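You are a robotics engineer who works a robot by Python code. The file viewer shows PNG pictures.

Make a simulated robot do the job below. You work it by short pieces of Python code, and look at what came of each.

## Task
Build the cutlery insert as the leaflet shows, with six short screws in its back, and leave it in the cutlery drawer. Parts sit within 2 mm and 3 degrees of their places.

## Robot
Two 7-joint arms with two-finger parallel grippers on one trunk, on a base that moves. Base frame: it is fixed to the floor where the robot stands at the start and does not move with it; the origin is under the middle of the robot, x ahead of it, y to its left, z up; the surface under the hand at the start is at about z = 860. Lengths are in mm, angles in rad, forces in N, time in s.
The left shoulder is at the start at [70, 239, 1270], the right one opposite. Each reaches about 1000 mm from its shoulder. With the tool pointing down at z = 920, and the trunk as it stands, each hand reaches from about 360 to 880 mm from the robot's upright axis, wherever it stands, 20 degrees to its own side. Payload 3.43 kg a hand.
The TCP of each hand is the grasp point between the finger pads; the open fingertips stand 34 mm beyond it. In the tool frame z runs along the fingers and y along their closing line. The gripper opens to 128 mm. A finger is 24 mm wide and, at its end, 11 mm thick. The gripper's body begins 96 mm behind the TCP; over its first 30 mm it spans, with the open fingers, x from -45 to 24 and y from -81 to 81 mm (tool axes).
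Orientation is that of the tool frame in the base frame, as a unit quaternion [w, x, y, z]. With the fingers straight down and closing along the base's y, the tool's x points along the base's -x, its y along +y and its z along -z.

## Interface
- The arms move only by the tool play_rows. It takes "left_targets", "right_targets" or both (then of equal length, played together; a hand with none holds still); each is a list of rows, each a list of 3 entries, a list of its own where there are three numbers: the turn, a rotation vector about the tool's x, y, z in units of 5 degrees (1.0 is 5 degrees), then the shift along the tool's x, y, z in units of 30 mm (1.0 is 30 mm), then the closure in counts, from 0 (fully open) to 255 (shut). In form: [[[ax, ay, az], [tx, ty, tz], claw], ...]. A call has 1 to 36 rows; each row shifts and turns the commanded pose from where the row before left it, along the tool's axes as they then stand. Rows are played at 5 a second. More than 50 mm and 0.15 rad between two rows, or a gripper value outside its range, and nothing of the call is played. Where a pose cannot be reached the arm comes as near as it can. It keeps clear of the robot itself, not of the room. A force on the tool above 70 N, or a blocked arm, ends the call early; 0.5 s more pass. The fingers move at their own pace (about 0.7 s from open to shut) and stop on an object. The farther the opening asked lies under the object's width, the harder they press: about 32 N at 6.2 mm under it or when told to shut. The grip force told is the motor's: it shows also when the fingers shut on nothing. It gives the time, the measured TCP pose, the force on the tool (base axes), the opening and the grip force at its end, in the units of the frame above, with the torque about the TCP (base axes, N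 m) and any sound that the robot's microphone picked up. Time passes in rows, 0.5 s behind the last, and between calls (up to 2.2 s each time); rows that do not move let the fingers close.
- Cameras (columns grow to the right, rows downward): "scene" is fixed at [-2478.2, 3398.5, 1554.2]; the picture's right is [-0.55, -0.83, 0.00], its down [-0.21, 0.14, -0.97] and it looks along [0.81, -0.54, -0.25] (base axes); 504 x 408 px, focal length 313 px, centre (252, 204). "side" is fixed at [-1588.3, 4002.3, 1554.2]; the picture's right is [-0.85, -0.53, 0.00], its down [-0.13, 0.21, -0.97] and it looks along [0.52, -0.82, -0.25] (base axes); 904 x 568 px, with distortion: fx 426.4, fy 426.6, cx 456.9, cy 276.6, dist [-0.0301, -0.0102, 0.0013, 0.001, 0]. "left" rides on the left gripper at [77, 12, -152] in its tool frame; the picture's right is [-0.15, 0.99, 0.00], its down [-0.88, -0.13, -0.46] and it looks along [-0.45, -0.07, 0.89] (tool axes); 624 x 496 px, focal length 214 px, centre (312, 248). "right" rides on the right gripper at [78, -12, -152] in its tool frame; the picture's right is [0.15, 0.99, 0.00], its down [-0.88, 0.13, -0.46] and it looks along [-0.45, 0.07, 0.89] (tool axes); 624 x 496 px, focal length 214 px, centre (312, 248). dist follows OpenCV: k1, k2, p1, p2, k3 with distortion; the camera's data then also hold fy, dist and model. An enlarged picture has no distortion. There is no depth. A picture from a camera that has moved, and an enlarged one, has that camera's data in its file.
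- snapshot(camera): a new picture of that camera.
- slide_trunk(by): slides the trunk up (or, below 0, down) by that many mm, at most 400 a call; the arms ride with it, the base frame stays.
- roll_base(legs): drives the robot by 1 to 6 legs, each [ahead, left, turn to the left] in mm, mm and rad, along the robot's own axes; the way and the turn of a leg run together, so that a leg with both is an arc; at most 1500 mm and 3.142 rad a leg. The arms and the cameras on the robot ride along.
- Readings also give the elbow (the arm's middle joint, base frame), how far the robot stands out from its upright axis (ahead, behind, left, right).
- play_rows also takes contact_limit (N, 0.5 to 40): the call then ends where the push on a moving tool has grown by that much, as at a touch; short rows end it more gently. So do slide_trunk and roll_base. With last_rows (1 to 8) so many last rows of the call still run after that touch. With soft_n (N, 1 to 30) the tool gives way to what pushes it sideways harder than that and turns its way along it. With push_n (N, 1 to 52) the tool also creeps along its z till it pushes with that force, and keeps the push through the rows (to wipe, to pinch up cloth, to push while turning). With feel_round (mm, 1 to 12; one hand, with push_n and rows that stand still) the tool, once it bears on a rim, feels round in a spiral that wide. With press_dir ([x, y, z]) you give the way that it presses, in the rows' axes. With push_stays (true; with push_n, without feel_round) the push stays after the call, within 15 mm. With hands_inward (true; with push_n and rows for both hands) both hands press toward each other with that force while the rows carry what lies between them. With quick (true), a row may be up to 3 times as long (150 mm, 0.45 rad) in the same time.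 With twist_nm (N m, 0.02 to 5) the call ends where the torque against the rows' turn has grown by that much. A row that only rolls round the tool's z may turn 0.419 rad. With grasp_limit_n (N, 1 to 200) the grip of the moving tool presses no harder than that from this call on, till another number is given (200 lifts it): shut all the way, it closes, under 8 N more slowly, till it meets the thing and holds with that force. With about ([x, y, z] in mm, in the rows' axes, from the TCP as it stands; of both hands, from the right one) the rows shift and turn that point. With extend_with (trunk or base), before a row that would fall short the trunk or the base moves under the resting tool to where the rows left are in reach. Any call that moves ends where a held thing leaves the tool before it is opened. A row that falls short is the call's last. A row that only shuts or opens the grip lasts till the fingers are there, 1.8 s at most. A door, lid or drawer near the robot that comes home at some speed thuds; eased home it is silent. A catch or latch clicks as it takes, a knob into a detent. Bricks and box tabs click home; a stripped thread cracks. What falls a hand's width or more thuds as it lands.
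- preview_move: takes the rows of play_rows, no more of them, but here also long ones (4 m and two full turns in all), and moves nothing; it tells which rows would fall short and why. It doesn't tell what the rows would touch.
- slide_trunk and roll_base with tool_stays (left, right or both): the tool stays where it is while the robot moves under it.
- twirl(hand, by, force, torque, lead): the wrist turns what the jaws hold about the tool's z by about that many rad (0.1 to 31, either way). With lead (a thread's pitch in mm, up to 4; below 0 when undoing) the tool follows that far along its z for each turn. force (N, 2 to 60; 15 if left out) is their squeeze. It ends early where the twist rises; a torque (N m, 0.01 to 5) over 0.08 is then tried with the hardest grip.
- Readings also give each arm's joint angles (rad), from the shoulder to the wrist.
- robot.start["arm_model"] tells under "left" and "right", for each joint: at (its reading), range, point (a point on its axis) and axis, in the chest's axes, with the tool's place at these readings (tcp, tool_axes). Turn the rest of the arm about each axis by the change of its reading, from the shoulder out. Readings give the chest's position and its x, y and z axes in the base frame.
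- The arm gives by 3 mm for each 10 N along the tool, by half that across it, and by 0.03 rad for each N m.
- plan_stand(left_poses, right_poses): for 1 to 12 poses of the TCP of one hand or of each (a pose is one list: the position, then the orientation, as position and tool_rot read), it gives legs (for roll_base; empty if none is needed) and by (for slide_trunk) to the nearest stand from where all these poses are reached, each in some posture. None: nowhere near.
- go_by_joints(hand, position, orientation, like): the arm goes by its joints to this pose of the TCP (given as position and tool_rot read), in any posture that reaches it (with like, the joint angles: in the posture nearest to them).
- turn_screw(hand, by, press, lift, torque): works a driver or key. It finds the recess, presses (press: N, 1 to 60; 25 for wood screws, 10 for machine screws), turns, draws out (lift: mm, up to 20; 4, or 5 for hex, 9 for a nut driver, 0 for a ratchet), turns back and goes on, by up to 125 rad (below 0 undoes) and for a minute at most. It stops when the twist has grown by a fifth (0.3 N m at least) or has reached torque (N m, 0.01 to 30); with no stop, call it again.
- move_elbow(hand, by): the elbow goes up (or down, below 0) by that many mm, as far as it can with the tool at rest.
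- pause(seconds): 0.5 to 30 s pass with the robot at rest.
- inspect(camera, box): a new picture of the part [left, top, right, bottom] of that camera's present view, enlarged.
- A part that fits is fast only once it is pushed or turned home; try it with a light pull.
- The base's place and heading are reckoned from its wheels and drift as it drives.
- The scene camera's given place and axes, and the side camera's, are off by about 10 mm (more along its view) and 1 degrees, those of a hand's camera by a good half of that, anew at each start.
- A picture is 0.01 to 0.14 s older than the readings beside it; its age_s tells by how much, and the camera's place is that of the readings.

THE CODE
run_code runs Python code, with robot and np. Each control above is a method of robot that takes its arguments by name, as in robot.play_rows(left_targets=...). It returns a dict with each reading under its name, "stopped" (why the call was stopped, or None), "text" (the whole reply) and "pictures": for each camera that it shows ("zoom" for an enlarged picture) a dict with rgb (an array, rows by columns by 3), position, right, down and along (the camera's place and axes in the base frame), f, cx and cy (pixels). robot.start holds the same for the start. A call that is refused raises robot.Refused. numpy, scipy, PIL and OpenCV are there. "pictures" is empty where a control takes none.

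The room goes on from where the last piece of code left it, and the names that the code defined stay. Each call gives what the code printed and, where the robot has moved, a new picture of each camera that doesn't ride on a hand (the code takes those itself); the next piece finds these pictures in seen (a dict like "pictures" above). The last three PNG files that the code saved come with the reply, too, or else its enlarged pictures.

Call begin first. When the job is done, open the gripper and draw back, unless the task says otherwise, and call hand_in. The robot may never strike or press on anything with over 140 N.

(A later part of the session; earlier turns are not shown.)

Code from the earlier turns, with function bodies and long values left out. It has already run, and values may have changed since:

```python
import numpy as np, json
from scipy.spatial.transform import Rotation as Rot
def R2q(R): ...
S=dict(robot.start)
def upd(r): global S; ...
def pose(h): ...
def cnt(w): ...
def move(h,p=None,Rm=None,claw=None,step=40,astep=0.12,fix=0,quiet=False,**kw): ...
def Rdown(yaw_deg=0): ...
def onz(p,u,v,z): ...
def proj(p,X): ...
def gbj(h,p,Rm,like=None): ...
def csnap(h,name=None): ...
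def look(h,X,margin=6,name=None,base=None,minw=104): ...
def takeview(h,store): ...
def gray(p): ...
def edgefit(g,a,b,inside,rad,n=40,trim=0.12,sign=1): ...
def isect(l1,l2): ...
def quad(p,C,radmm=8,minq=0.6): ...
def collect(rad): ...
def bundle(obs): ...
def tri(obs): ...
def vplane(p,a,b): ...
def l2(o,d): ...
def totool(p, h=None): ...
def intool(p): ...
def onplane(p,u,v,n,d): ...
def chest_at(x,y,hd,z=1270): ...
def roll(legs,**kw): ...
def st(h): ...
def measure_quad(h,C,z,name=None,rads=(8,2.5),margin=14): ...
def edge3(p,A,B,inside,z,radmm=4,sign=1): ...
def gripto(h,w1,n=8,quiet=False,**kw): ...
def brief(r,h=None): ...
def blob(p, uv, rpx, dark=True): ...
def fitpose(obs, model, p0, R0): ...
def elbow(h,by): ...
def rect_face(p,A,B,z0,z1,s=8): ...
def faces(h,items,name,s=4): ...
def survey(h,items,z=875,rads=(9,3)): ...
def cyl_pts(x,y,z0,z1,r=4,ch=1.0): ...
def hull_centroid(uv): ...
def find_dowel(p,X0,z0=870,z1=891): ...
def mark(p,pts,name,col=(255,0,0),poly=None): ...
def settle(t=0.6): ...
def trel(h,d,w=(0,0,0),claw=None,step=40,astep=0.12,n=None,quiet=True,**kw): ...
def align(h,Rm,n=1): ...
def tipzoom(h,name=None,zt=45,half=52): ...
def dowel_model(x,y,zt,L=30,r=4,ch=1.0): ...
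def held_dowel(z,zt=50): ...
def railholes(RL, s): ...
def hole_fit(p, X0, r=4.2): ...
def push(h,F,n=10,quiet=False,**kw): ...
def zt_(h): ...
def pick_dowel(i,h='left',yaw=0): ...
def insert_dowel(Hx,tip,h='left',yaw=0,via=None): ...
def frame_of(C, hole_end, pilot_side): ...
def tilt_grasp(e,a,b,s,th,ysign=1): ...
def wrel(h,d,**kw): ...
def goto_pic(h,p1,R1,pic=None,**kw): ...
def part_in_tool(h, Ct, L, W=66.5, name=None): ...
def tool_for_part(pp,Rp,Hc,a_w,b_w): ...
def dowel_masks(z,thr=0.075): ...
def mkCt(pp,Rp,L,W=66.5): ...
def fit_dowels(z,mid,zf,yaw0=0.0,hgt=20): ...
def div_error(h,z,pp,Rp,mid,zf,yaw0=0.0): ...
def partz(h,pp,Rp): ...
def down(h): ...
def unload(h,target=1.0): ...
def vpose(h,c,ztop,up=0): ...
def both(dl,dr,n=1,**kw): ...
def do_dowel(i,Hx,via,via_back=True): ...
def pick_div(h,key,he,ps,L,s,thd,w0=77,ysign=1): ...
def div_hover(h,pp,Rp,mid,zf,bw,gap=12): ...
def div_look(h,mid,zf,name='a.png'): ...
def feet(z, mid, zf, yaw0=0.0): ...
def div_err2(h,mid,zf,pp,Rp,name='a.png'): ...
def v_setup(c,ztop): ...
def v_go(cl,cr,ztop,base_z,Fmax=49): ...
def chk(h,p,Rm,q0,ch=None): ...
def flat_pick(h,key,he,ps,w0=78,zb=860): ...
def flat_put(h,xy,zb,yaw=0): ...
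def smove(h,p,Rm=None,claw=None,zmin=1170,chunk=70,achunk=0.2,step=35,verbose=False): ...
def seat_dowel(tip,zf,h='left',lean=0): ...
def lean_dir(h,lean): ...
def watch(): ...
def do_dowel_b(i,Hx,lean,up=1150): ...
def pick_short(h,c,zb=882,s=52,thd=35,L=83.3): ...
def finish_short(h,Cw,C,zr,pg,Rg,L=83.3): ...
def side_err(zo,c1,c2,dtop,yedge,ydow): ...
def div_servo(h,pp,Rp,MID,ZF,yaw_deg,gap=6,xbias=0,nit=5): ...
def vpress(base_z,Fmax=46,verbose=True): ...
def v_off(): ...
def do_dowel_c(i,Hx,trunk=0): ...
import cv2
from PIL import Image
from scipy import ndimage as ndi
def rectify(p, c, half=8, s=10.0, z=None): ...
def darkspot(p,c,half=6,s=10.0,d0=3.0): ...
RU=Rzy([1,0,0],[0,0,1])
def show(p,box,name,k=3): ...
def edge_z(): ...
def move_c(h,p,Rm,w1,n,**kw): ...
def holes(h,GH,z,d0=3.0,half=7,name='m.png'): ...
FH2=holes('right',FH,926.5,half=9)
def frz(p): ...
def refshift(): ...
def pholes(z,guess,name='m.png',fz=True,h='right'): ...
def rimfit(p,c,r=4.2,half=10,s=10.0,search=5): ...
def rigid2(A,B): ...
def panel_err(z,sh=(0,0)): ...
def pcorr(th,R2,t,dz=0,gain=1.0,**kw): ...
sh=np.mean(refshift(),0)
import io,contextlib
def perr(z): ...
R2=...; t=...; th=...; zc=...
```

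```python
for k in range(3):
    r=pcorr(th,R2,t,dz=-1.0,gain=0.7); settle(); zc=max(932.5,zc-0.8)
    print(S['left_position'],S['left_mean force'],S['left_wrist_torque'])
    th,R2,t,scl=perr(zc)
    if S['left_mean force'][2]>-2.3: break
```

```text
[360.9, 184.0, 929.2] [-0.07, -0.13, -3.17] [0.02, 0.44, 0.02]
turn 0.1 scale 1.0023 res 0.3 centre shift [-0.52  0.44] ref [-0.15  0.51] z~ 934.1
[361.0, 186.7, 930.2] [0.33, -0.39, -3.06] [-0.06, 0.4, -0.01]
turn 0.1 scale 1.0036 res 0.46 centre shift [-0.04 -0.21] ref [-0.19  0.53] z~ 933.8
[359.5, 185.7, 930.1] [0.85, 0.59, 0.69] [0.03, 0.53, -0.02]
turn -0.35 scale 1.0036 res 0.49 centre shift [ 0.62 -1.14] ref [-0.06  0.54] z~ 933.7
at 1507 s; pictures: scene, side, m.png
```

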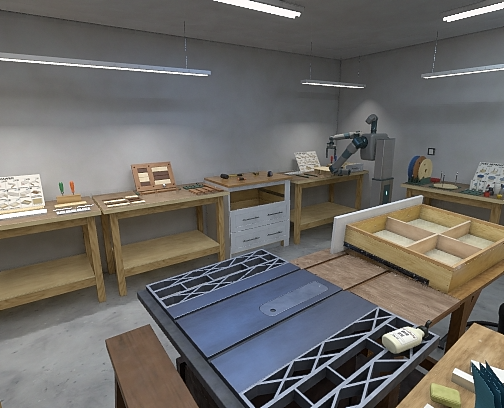

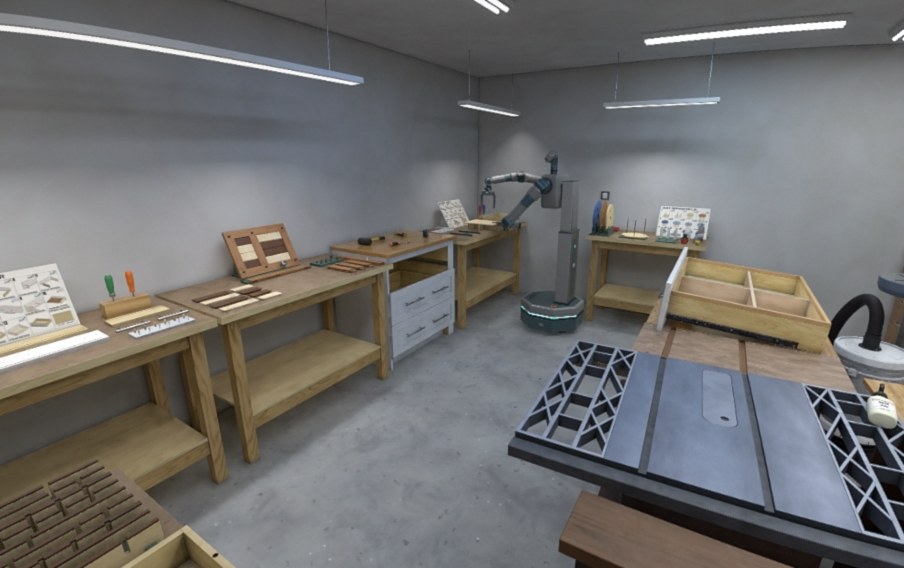

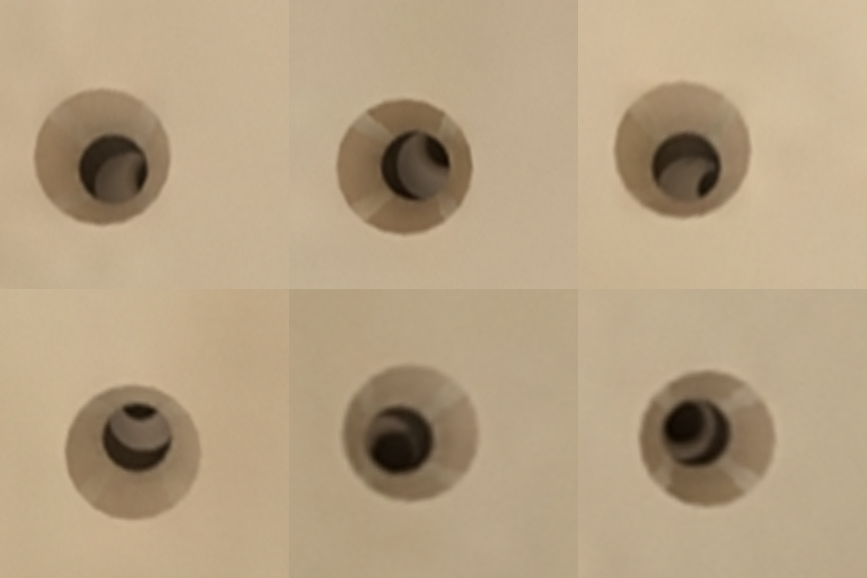

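```python
r=pcorr(th,R2,t,dz=0.3,gain=0.9); settle()
print(S['left_position'],S['left_mean force'],S['left_wrist_torque'])
th,R2,t,scl=perr(933.6)
R0=pose('left')[1]
trel('left',[0,0,0],R0.T@np.array([0,0.006,0])); settle()
print(S['left_position'],S['left_mean force'],S['left_wrist_torque'])
th,R2,t,scl=perr(933.0)
```

```text
[359.4, 185.6, 930.1] [-0.29, -0.4, 2.26] [-0.08, 0.43, 0.13]
turn -0.05 scale 0.9992 res 0.26 centre shift [ 0.74 -0.09] ref [0.04 0.84] z~ 933.3
[359.4, 185.6, 930.1] [-0.81, -0.29, 2.49] [-0.11, 0.4, 0.0]
turn -0.03 scale 0.9989 res 0.28 centre shift [0.82 0.08] ref [-0.02  0.85] z~ 932.6
at 1510 s; pictures: scene, side, m.png
```

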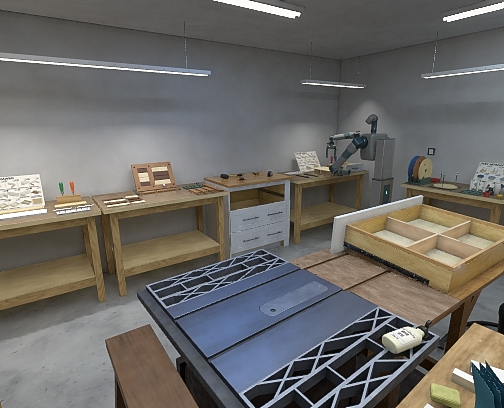

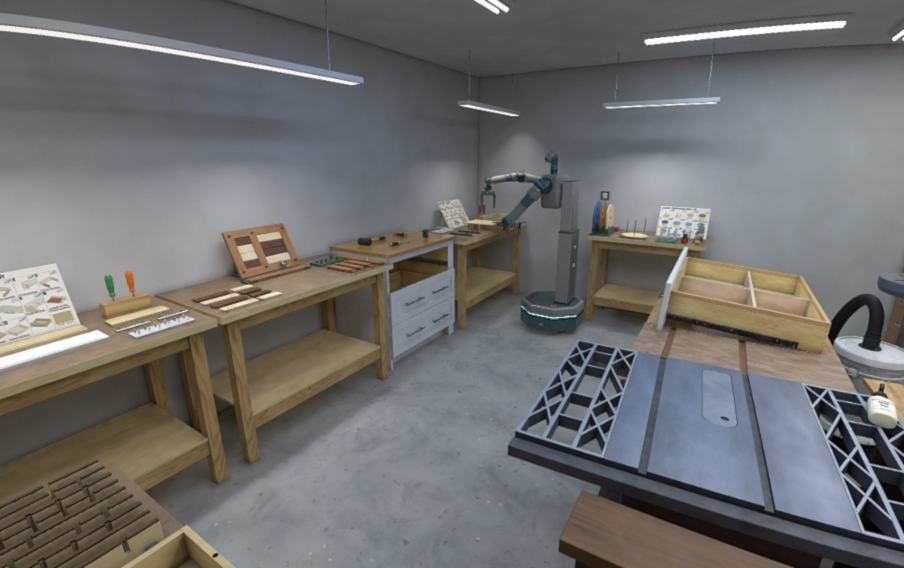

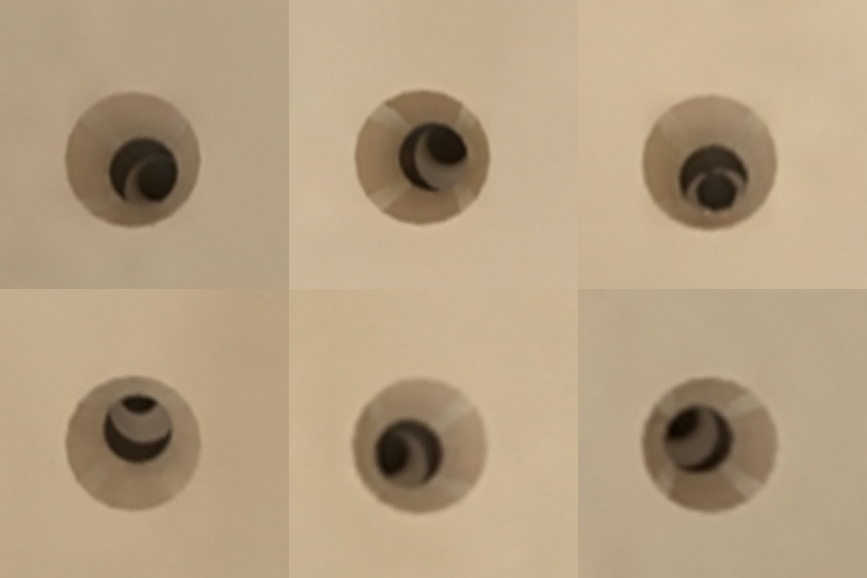

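```python
wrel('left',[0.9,0,0.7]); settle()
print(S['left_position'],S['left_mean force'],S['left_wrist_torque'])
th,R2,t,scl=perr(932.6)
```

```text
[359.2, 185.8, 927.9] [-0.93, 0.32, -0.22] [0.0, 0.31, 0.02]
turn 0.01 scale 1.0007 res 0.15 centre shift [-0.01  0.15] ref [-0.07  0.48] z~ 932.8
at 1511 s; pictures: scene, side, m.png
```

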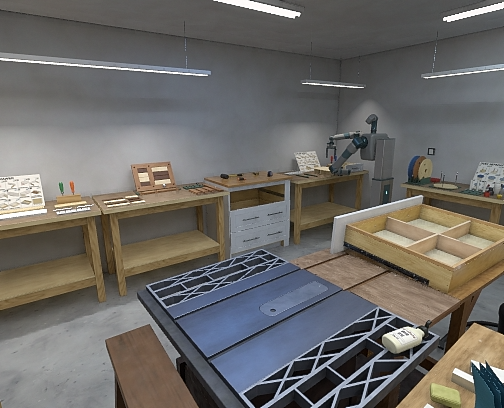

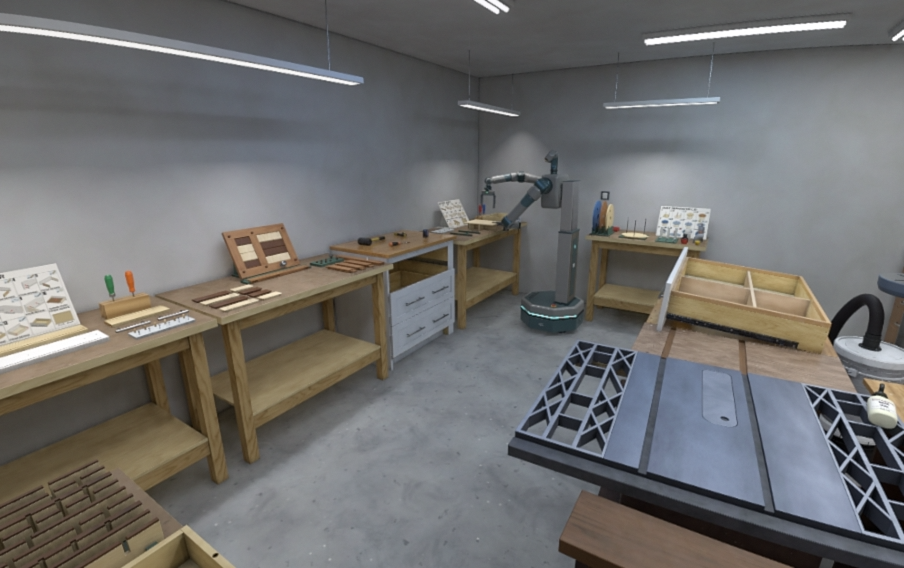

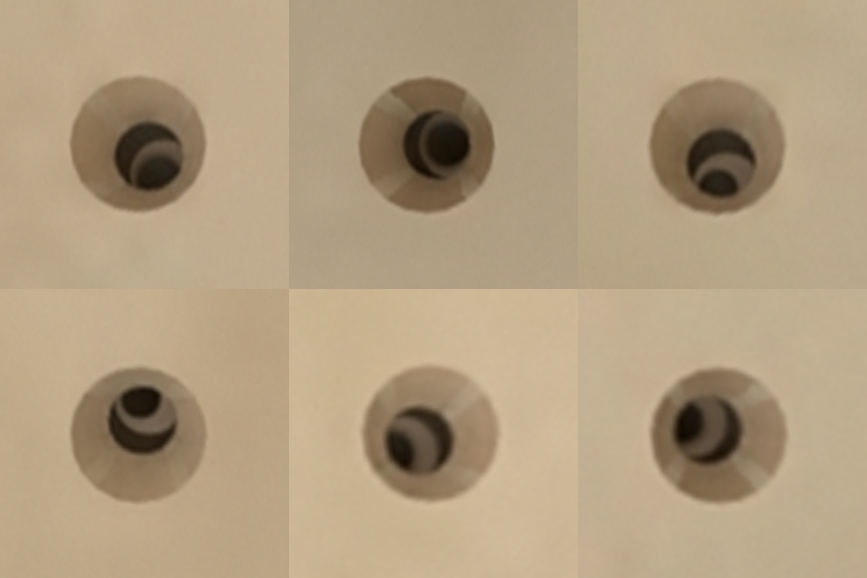

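```python
gripto('left',10,10); gripto('left',22,4,quiet=True)
th,R2,t,scl=perr(932.5)
r=trel('left',[0,0,-95],step=8,contact_limit=3,quiet=False); settle()
th,R2,t,scl=perr(932.5)
pr=csnap('right','r.png')
```

```text
t=1513.5 stop=None
 left p=[360.5, 185.5, 929.2] z=[1.0, -0.0, 0.002] y=[-0.002, -0.002, 1.0] F=[-0.5, 0.0, -0.7] T=[-0.01, 0.02, -0.03] w=10.3 g=0.1
 extra {'left_mean force': [-0.25, 0.05, -1.02], 'right_mean force': [-0.14, -0.1, -0.06]}
turn 0.05 scale 1.0008 res 0.16 centre shift [-0.36  0.35] ref [-0.07  0.66] z~ 932.8
t=1519.7 stop=None
 left p=[266.4, 185.6, 930.3] z=[1.0, 0.0, -0.004] y=[0.004, 0.0, 1.0] F=[-0.1, -0.1, -0.3] T=[-0.01, 0.0, 0.03] w=22.2 g=0.0
turn 0.06 scale 1.0007 res 0.15 centre shift [-0.06  0.41] ref [0.29 0.69] z~ 932.7
at 1520 s; pictures: scene, side, m.png, r.png
```

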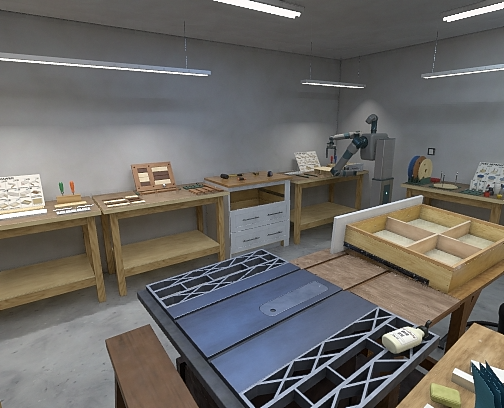

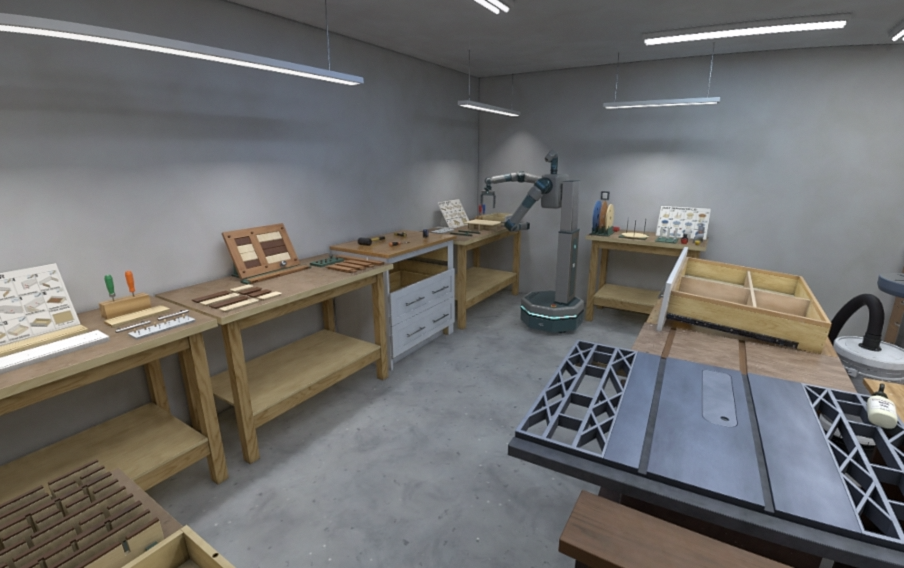

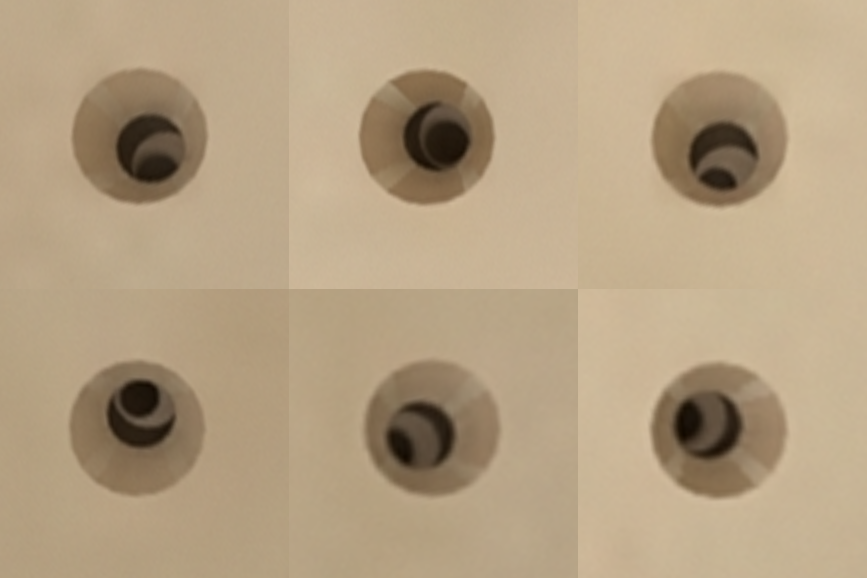

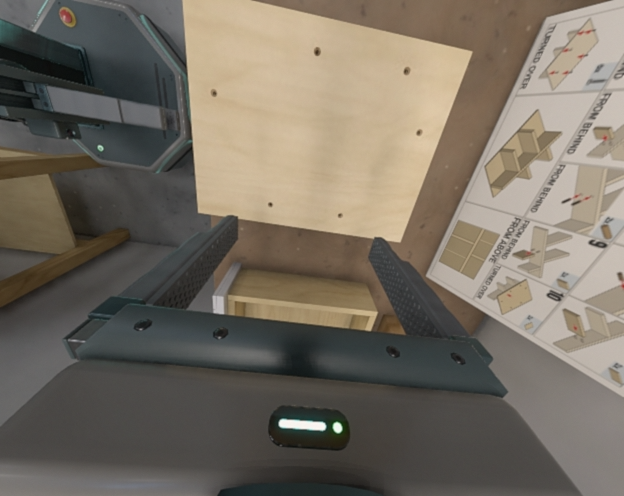

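```python
smove('right',[235,-30,1200],Rdown(-90),zmin=1200); st('right')
smove('left',[240,300,980],RU,zmin=1000)
smove('left',[220,540,1030],RU,zmin=1050); st('left')
q=chk('left',[220,560,1150],Rdown(0),[2.047,1.127,-1.883,1.93,1.798,-1.611,0.773])
gbj('left',[220,560,1150],Rdown(0),like=q)
roll([[285,0,0]])
r=upd(robot.slide_trunk(by=-50)); brief(r); print(S['chest position'])
pl=csnap('left','l.png')
```

```text
q [2.079, 0.862, -1.946, 2.04, -1.272, 1.445, -0.471] elbow [47.2, -317.2, 1465.5] out [606.0, 299.0, 349.0, 626.0]
left elbow [110.8, 490.5, 1055.3] [0.913, 0.115, -2.032, 1.742, -0.674, -1.897, 0.326] None {}
left elbow [120.5, 592.2, 1101.0] [1.025, 0.354, -2.147, 2.087, -0.728, -2.019, 0.332] None {}
  q [0.93, 1.096, -1.977, 2.347, -0.986, -1.529, 0.396] elbow [-49.8, 836.0, 1184.9] out [606.0, 299.0, 682.0, 623.0]
left [ 220  560 1150] [ 1.96  1.04 -1.91  2.07  1.74 -1.48  0.99] err 0.0 0.0 margin 0.45 elbow [   8.  822. 1410.]
t=1541.0 stop=None
 left p=[221.3, 560.6, 1149.3] z=[0.0, 0.004, -1.0] y=[0.002, 1.0, 0.004] F=[0.4, -0.3, -0.1] T=[0.02, 0.01, 0.03] w=22.2 g=0.1
[1.927, 1.056, -1.848, 2.086, 1.733, -1.517, 1.0] [7.5, 826.8, 1401.1]
t=1543.5 stop=None
 left p=[507.5, 559.3, 1150.6] z=[0.002, 0.004, -1.0] y=[0.006, 1.0, 0.004] F=[0.3, -0.6, 0.2] T=[0.0, -0.03, 0.0] w=22.2 g=0.1
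 right p=[518.7, -35.2, 1199.3] z=[-0.003, 0.003, -1.0] y=[1.0, -0.006, -0.003] F=[0.2, -0.2, -0.1] T=[-0.01, -0.04, -0.02] w=127.9 g=0.1
[-0.1, 230.2, -0.008] [603.0, 299.0, 675.0, 624.0]
t=1544.9 stop=None
 left p=[509.9, 557.5, 1101.1] z=[0.002, 0.004, -1.0] y=[0.006, 1.0, 0.004] F=[0.5, -0.1, 0.5] T=[-0.01, -0.02, -0.01] w=22.2 g=0.1
 right p=[522.1, -33.7, 1148.2] z=[-0.004, 0.001, -1.0] y=[1.0, -0.006, -0.004] F=[-0.3, -0.7, 0.8] T=[-0.01, 0.01, 0.01] w=127.9 g=0.1
[4.1, 229.4, 1276.7]
at 1545 s; pictures: scene, side, l.png
```

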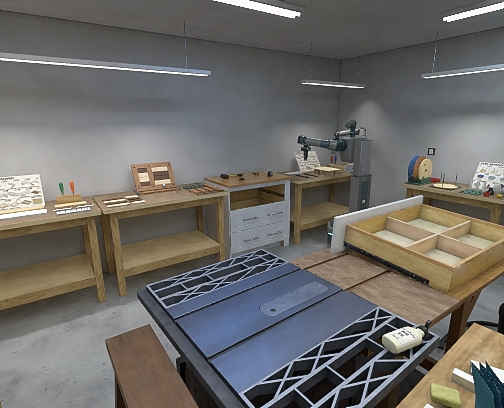

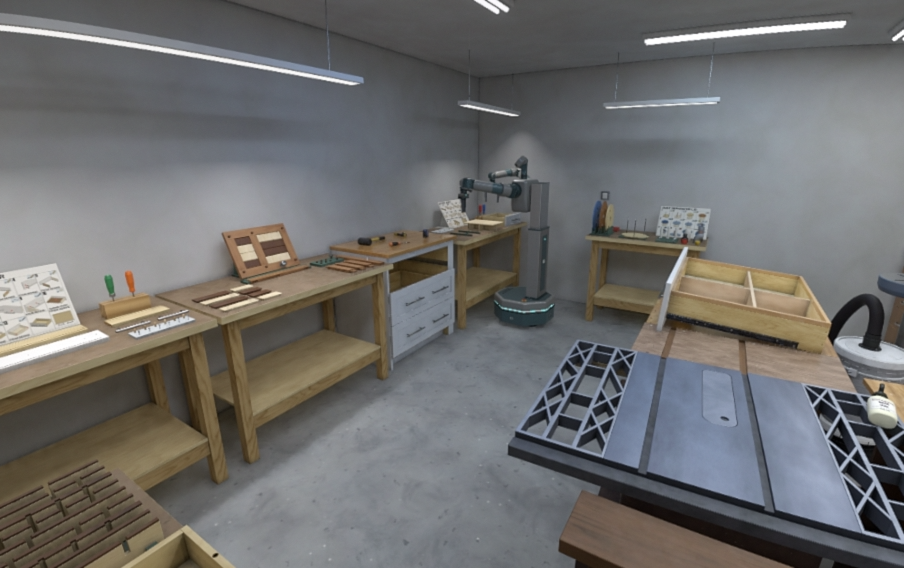

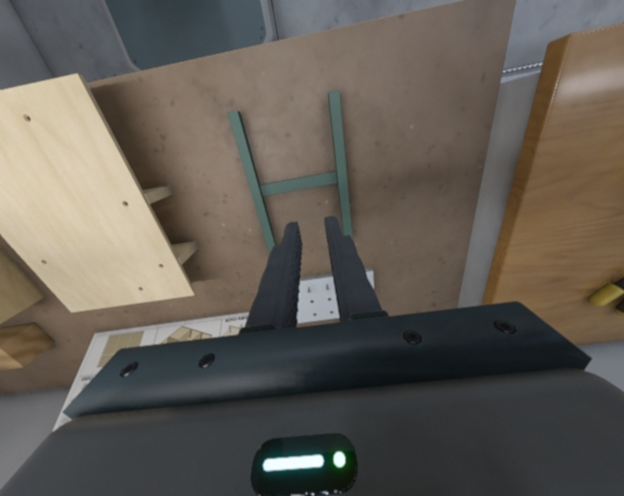

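```python
move('left',[715,535,960],Rdown(0),claw=cnt(60),fix=1); st('left')
pl=csnap('left','l.png')
z=look('left',np.array([[715,420,870],[730,645,885]]),margin=6,name='a.png')
z1=look('left',np.array([[715,540,870],[730,565,885]]),margin=6,name='b.png')
```

```text
t=1547.6 stop=None
 left p=[716.6, 533.5, 960.6] z=[-0.002, 0.002, -1.0] y=[-0.002, 1.0, 0.002] F=[-0.3, -0.2, -0.5] T=[0.02, -0.02, -0.02] w=60.3 g=0.1
  q [1.623, 0.651, -1.888, 1.307, 1.686, -1.306, 0.642] elbow [429.3, 699.9, 1283.5] out [771.0, 299.0, 557.0, 624.0]
at 1548 s; pictures: scene, side, l.png, a.png, b.png
```

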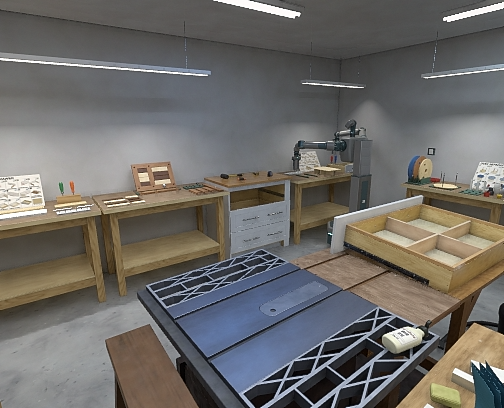

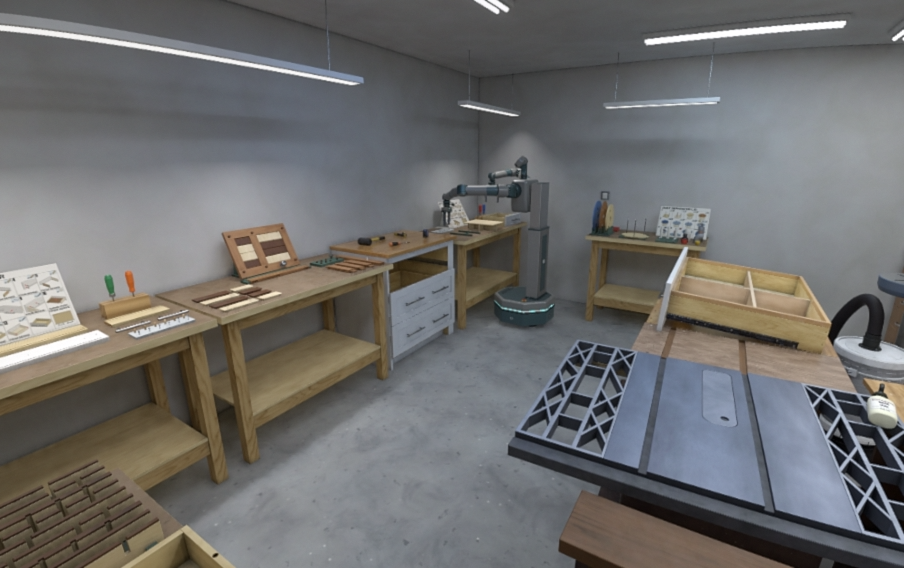

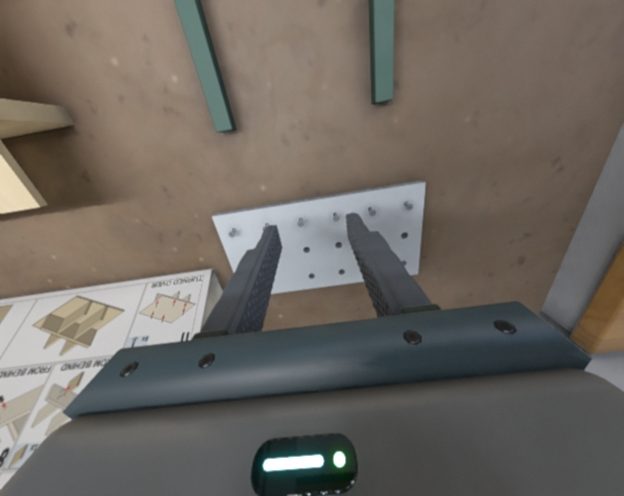

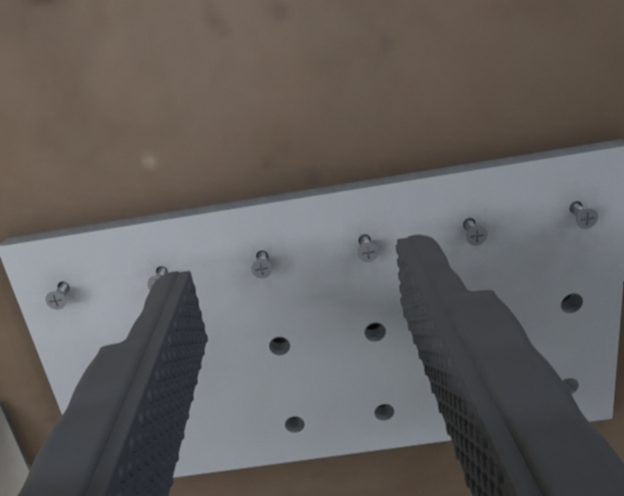

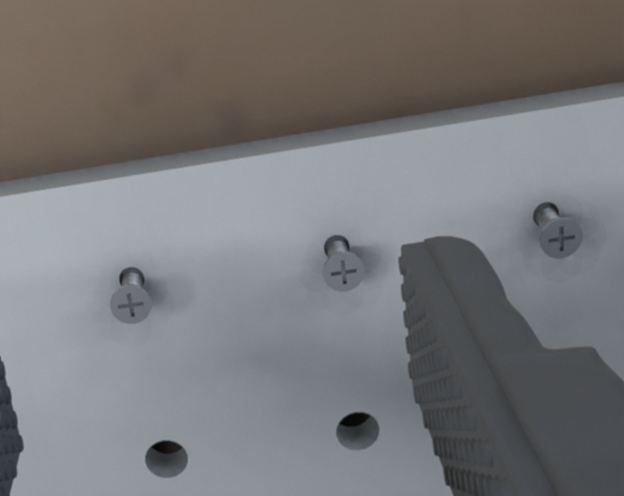

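```python
XA,rA,qA=rimfit(z1,onz(z1,343,271,883.),r=3.7,search=1.5); XB,rB,qB=rimfit(z1,onz(z1,131,304,883.),r=3.7,search=1.5); print(XA,rA,qA,XB,rB,qB)
print('tray holes',onz(z1,336,246,870.),onz(z1,132,279,870.), rimfit(z1,onz(z1,357,431,870.),r=4.2,search=1))
uvA=proj(z1,XA); uvB=proj(z1,XB)
move('left',[775,540,960],Rdown(0),claw=cnt(90),fix=1); settle()
z2=look('left',np.array([XA,XB]),margin=8,name='a.png')
XA2,r2,q2=rimfit(z2,XA,r=3.7,search=4); XB2,r3,q3=rimfit(z2,XB,r=3.7,search=4); print(XA2,r2,q2,XB2,r3,q3)
print(tri([(z1,uvA),(z2,proj(z2,XA2))]),tri([(z1,uvB),(z2,proj(z2,XB2))]))
move('left',[640,540,930],Rdown(0),claw=cnt(128),fix=1); settle()
z3=look('left',np.array([XA,XB]),margin=8,name='b.png')
XA3,r2,q2=rimfit(z3,XA,r=3.7,search=4); print(XA3,r2,q2); print(tri([(z2,proj(z2,XA2)),(z3,proj(z3,XA3))]))
```

```text
[726.43 557.4  883.  ] 3.746293370726904 0.33107422814142506 [726.21 516.99 883.  ] 3.744875745355474 0.5801787673356006
tray holes [725.65 557.81 870.  ] [725.65 517.11 870.  ] (array([766.67, 557.54, 870.  ]), np.float64(4.532066587655962), np.float64(0.992050195251331))
t=1549.3 stop=None
 left p=[774.2, 539.0, 961.0] z=[0.0, 0.0, -1.0] y=[-0.002, 1.0, 0.0] F=[-0.7, -0.5, 1.2] T=[-0.02, -0.01, 0.01] w=90.4 g=0.1
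[727.06 560.84 883.  ] 3.4886353298997874 0.39762301371222325 [726.19 520.18 883.  ] 3.743947060670883 0.3321962712777732
(array([727.48, 559.3 , 880.09]), [1.7, 1.7]) (array([726.4 , 518.47, 882.09]), [1.58, 1.58])
t=1552.0 stop=None
 left p=[641.5, 540.1, 929.3] z=[-0.002, -0.002, -1.0] y=[0.002, 1.0, -0.002] F=[0.3, 0.5, -0.5] T=[-0.01, -0.03, -0.01] w=127.9 g=0.0
[725.34 556.2  883.  ] 3.8917300903401584 0.7693480652887407
(array([727.2, 558.6, 881. ]), [2.35, 2.35])
at 1553 s; pictures: scene, side, a.png, b.png
```

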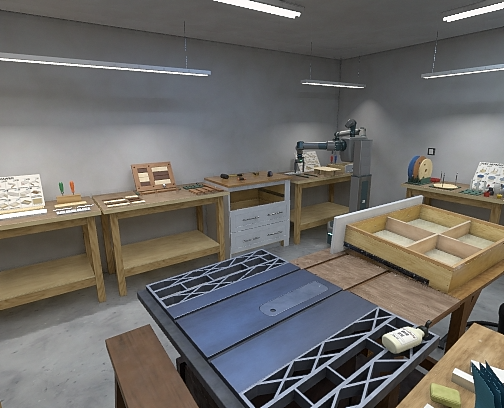

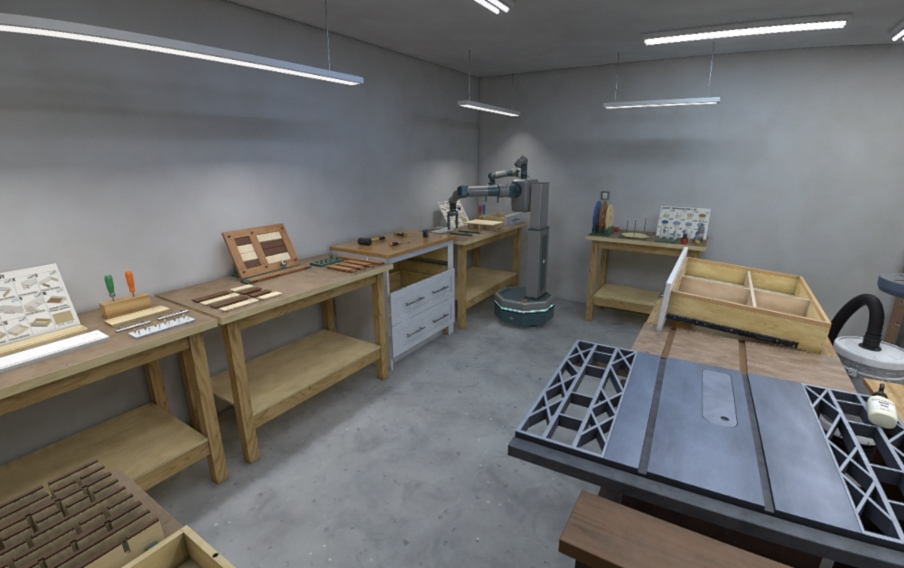

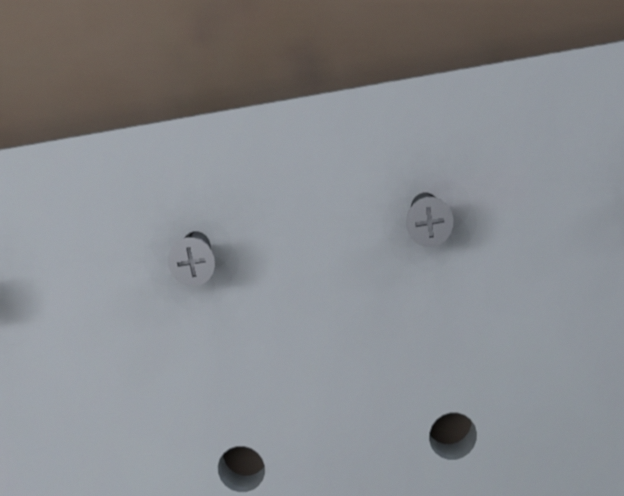

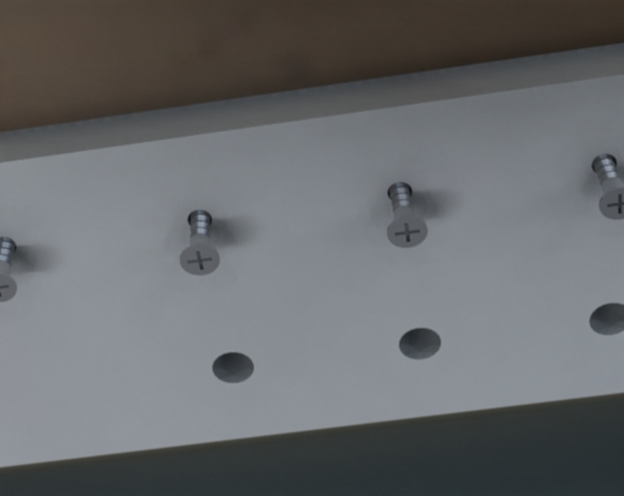

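```python
ZH=884.0
def crossfit(p,c,search=5,s=10.0):
    im,X,_=rectify(p,c,search+6,s); g=im.astype(float).mean(2)
    bh=cv2.morphologyEx(ndi.gaussian_filter(g,1).astype('f4'),cv2.MORPH_BLACKHAT,cv2.getStructuringElement(cv2.MORPH_ELLIPSE,(17,17)))/(ndi.gaussian_filter(g,8)+5)
    k=int(3.6*s); a=(np.arange(-k,k+1))/s; U,V=np.meshgrid(a,a,indexing='ij'); best=None
    for th in np.radians(np.arange(0,90,7.5)):
        u=U*np.cos(th)+V*np.sin(th); v=-U*np.sin(th)+V*np.cos(th)
        T=(((abs(u)<0.4)&(abs(v)<2.3))|((abs(v)<0.4)&(abs(u)<2.3))).astype('f4'); M=(np.hypot(U,V)<3.4)
        T=ndi.gaussian_filter(T,1.5); T=(T-T[M].mean())*M; T/=np.sqrt((T**2).sum())
        num=cv2.filter2D(bh.astype('f4'),-1,T.astype('f4'))
        Mf=M.astype('f4'); m1=cv2.filter2D(bh.astype('f4'),-1,Mf); m2=cv2.filter2D((bh**2).astype('f4'),-1,Mf)
        sc=num/np.sqrt(np.maximum(m2-m1**2/M.sum(),0)+0.5)
        b=int(6*s); sub=sc[b:-b,b:-b]; i,j=np.unravel_index(np.argmax(sub),sub.shape)
        if best is None or sub[i,j]>best[0]: best=(float(sub[i,j]),X[i+b,j+b],np.degrees(th))
    return best[1],round(best[0],2),best[2]
for zz in (z1,z2,z3): print(crossfit(zz,np.array([726,558,ZH])),crossfit(zz,np.array([726,518,ZH])))
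SC=[np.array([726.,y,ZH]) for y in (436.5,477,517.5,558,598.5,639)]
FC=np.array([-0.7,-0.8])
def screw_approach(i,h='left',yaw=0):
    c=SC[i]; Rm=Rdown(yaw)
    move(h,[c[0]-15,c[1],1000],Rm,claw=cnt(24),quiet=True)
    move(h,[c[0],c[1],935],Rm,quiet=True,fix=1); settle()
    z=look(h,[c],4); X,q,a=crossfit(z,c,6); p0,R0=totool(z); assert q>0.55,(X,q)
    w=Rot.from_matrix(R0.T@Rm).as_rotvec()*0.7
    trel(h,R0.T@(X-p0)-np.r_[FC,28],w,step=8,contact_limit=4); settle()
    for it in range(4):
        z=look(h,[X],4,name='a.png'); X,q,a=crossfit(z,X,4); p0,R0=totool(z); e=R0.T@(X-p0)-np.r_[FC,28]
        print(' screw',i,X,q,'e',e)
        if abs(e[0])<1.5 and abs(e[1])<0.5 and abs(e[2])<1.5: break
        trel(h,e*0.7); settle()
    return X
move('left',[660,500,1000],Rdown(0),claw=cnt(24),quiet=True)
X=screw_approach(0)
```

```text
(array([726. , 557.7, 884. ]), 0.88, np.float64(0.0)) (array([725.7, 517.3, 884. ]), 0.92, np.float64(0.0))
(array([725.3, 557.5, 884. ]), 0.86, np.float64(0.0)) (array([724.9, 517.2, 884. ]), 0.89, np.float64(0.0))
(array([724.7, 556.2, 884. ]), 0.92, np.float64(0.0)) (array([724.4, 516.1, 884. ]), 0.94, np.float64(0.0))
 screw 0 [724.7 437.3 884. ] 0.96 e [ 0.45  0.81 -0.55]
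 screw 0 [725.2 437.9 884. ] 0.95 e [ 0.33 -0.8   1.2 ]
 screw 0 [724.6 436.4 884. ] 0.96 e [-0.43 -0.18  1.22]
at 1562 s; pictures: scene, side, a.png
```

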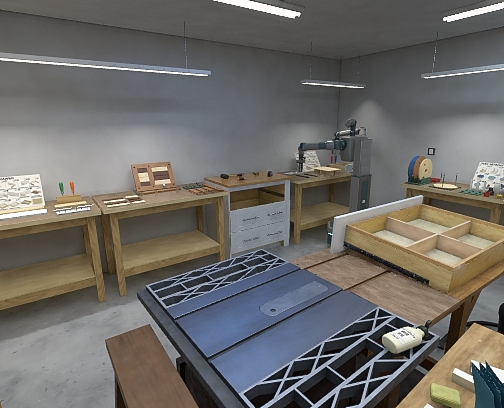

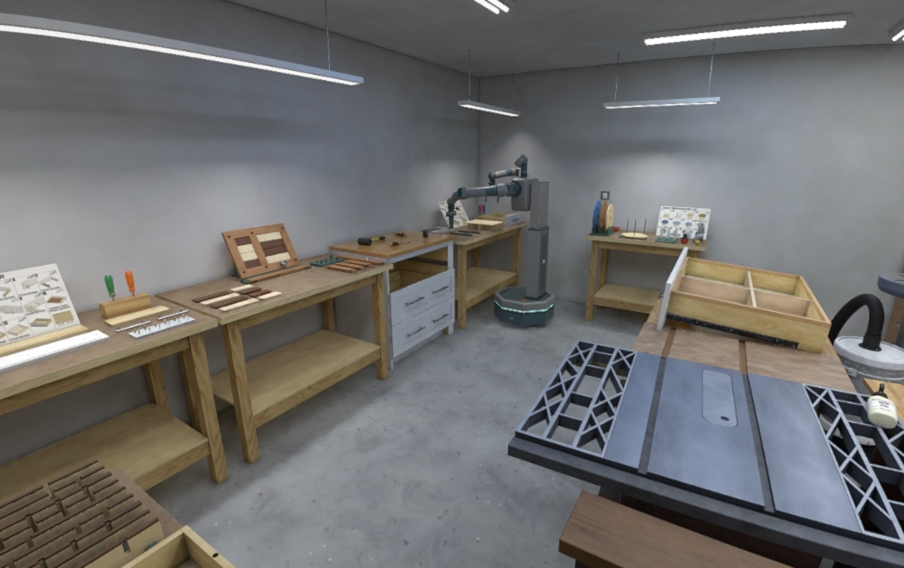

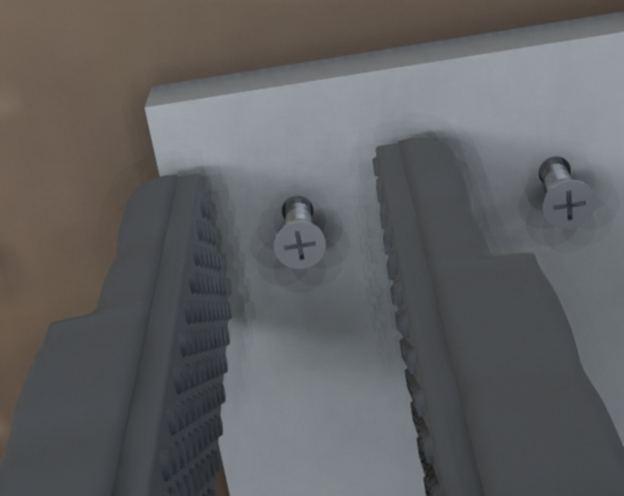

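```python
h='left'
trel(h,[0,0,2.5],step=2); settle()
za=tipzoom(h,zt=35); Ta=intool(za); p0,R0=totool(za); X,q,a=crossfit(za,X,4); print('head in tool',R0.T@(X-p0))
gripto(h,10,4,quiet=True); gripto(h,5,6,quiet=True); r=gripto(h,0,2)
zb=tipzoom(h,'a.png',zt=35)
r=trel(h,[0,0,-14],step=2,contact_limit=8,quiet=False)
trel(h,[0,0,-30],step=10); settle()
zc_=tipzoom(h,'b.png',zt=35)
```

```text
head in tool [-1.35 -0.67 25.31]
t=1568.1 stop=None
 left p=[723.1, 438.7, 908.9] z=[-0.008, -0.0, -1.0] y=[-0.002, 1.0, 0.0] F=[0.6, 0.8, 1.0] T=[0.0, 0.01, 0.0] w=6.5 g=22.9
 extra {'left_mean force': [0.07, -0.01, 0.03], 'right_mean force': [0.16, 0.13, 0.05]}
t=1569.9 stop=None
 left p=[722.2, 438.3, 923.1] z=[-0.008, 0.0, -1.0] y=[0.0, 1.0, 0.0] F=[0.4, 0.1, 0.7] T=[0.04, 0.01, 0.01] w=6.5 g=22.9
at 1572 s; pictures: scene, side, a.png, b.png
```

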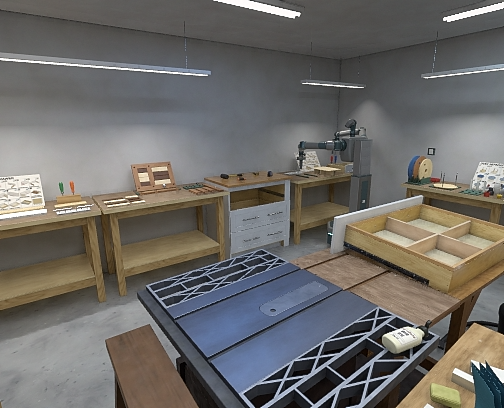

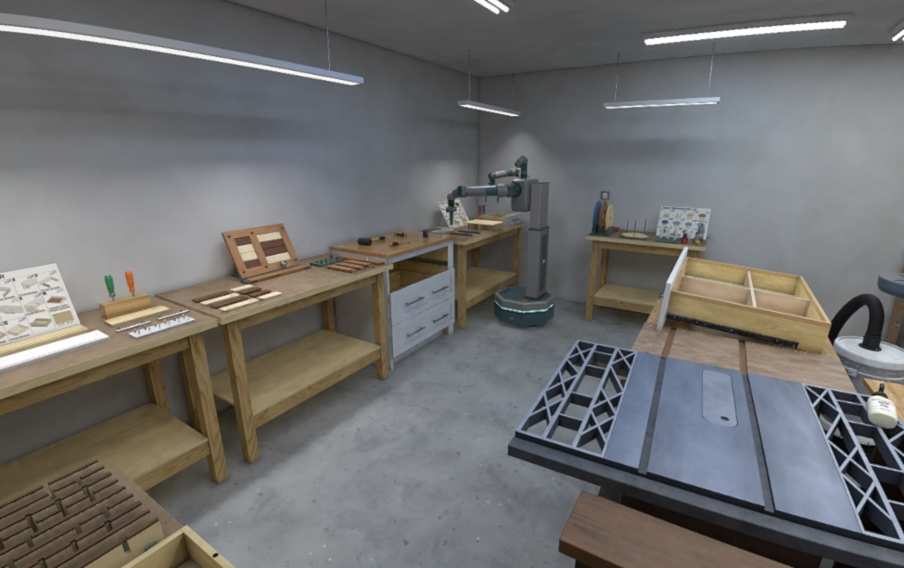

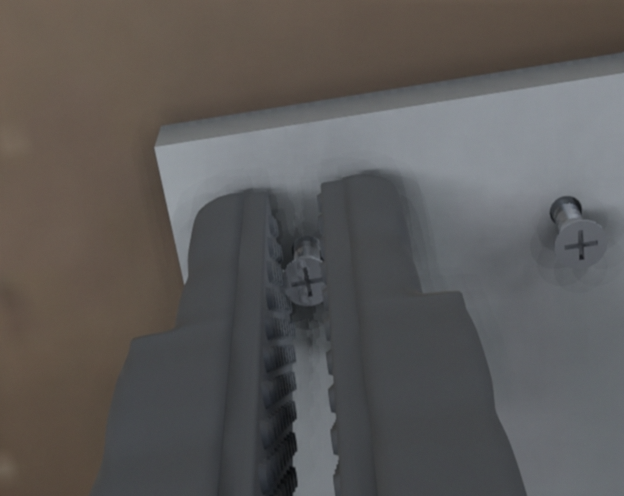

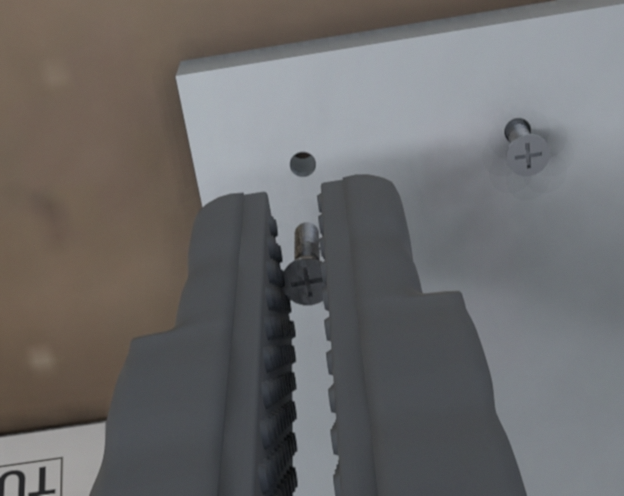

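```python
Tc=intool(zc_)
def held_head(z,zt):
    T=intool(z); X,q,a=crossfit(T,np.array([FC[0],FC[1],zt]),3); return X,q
Hh,q=held_head(zc_,25.3); print(Hh,q)
for L in (16,18,20,22,24,26): print(L,proj(Tc,Hh+[1.8,0,L]).round(1),proj(Tc,Hh+[0,0,L]).round(1))
Image.fromarray(zc_['rgb'][200:320,250:370]).resize((720,720),Image.BICUBIC).save('a.png')
move('right',[520,-120,1150],Rdown(-60),quiet=True); st('right')
HG={k:np.array([v[0],v[1],932.5]) for k,v in FH2.items()}
move('left',[680,380,1030],Rdown(0),quiet=True)
move('left',[HG['R1'][0],HG['R1'][1],1005],Rdown(0),fix=1); settle(); st('left')
z=tipzoom('left','b.png',zt=60)
print(rimfit(z,HG['R1'],search=7,half=13))
```

```text
[-1.  -0.7 25.3] 0.9
16 [304.2 230.3] [306.1 240.8]
18 [304.1 225.7] [305.9 236. ]
20 [303.9 221.1] [305.8 231.4]
22 [303.8 216.6] [305.7 226.8]
24 [303.7 212.1] [305.6 222.3]
26 [303.6 207.7] [305.4 217.8]
  q [2.103, 1.047, -1.957, 2.009, -1.302, 1.531, -1.192] elbow [279.1, -368.6, 1388.3] out [780.0, 299.0, 499.0, 677.0]
t=1576.7 stop=None
 left p=[627.5, 222.6, 1003.5] z=[0.0, -0.004, -1.0] y=[-0.002, 1.0, -0.004] F=[-0.6, 0.2, -0.4] T=[0.01, 0.04, -0.01] w=6.5 g=22.9
  q [1.67, 0.225, -1.806, 1.513, 1.682, -1.358, 1.271] elbow [493.0, 532.2, 1307.3] out [678.0, 299.0, 377.0, 677.0]
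(array([628.7 , 222.45, 932.5 ]), np.float64(4.2209619617482845), np.float64(0.7628689484235884))
at 1577 s; pictures: scene, side, a.png, b.png
```

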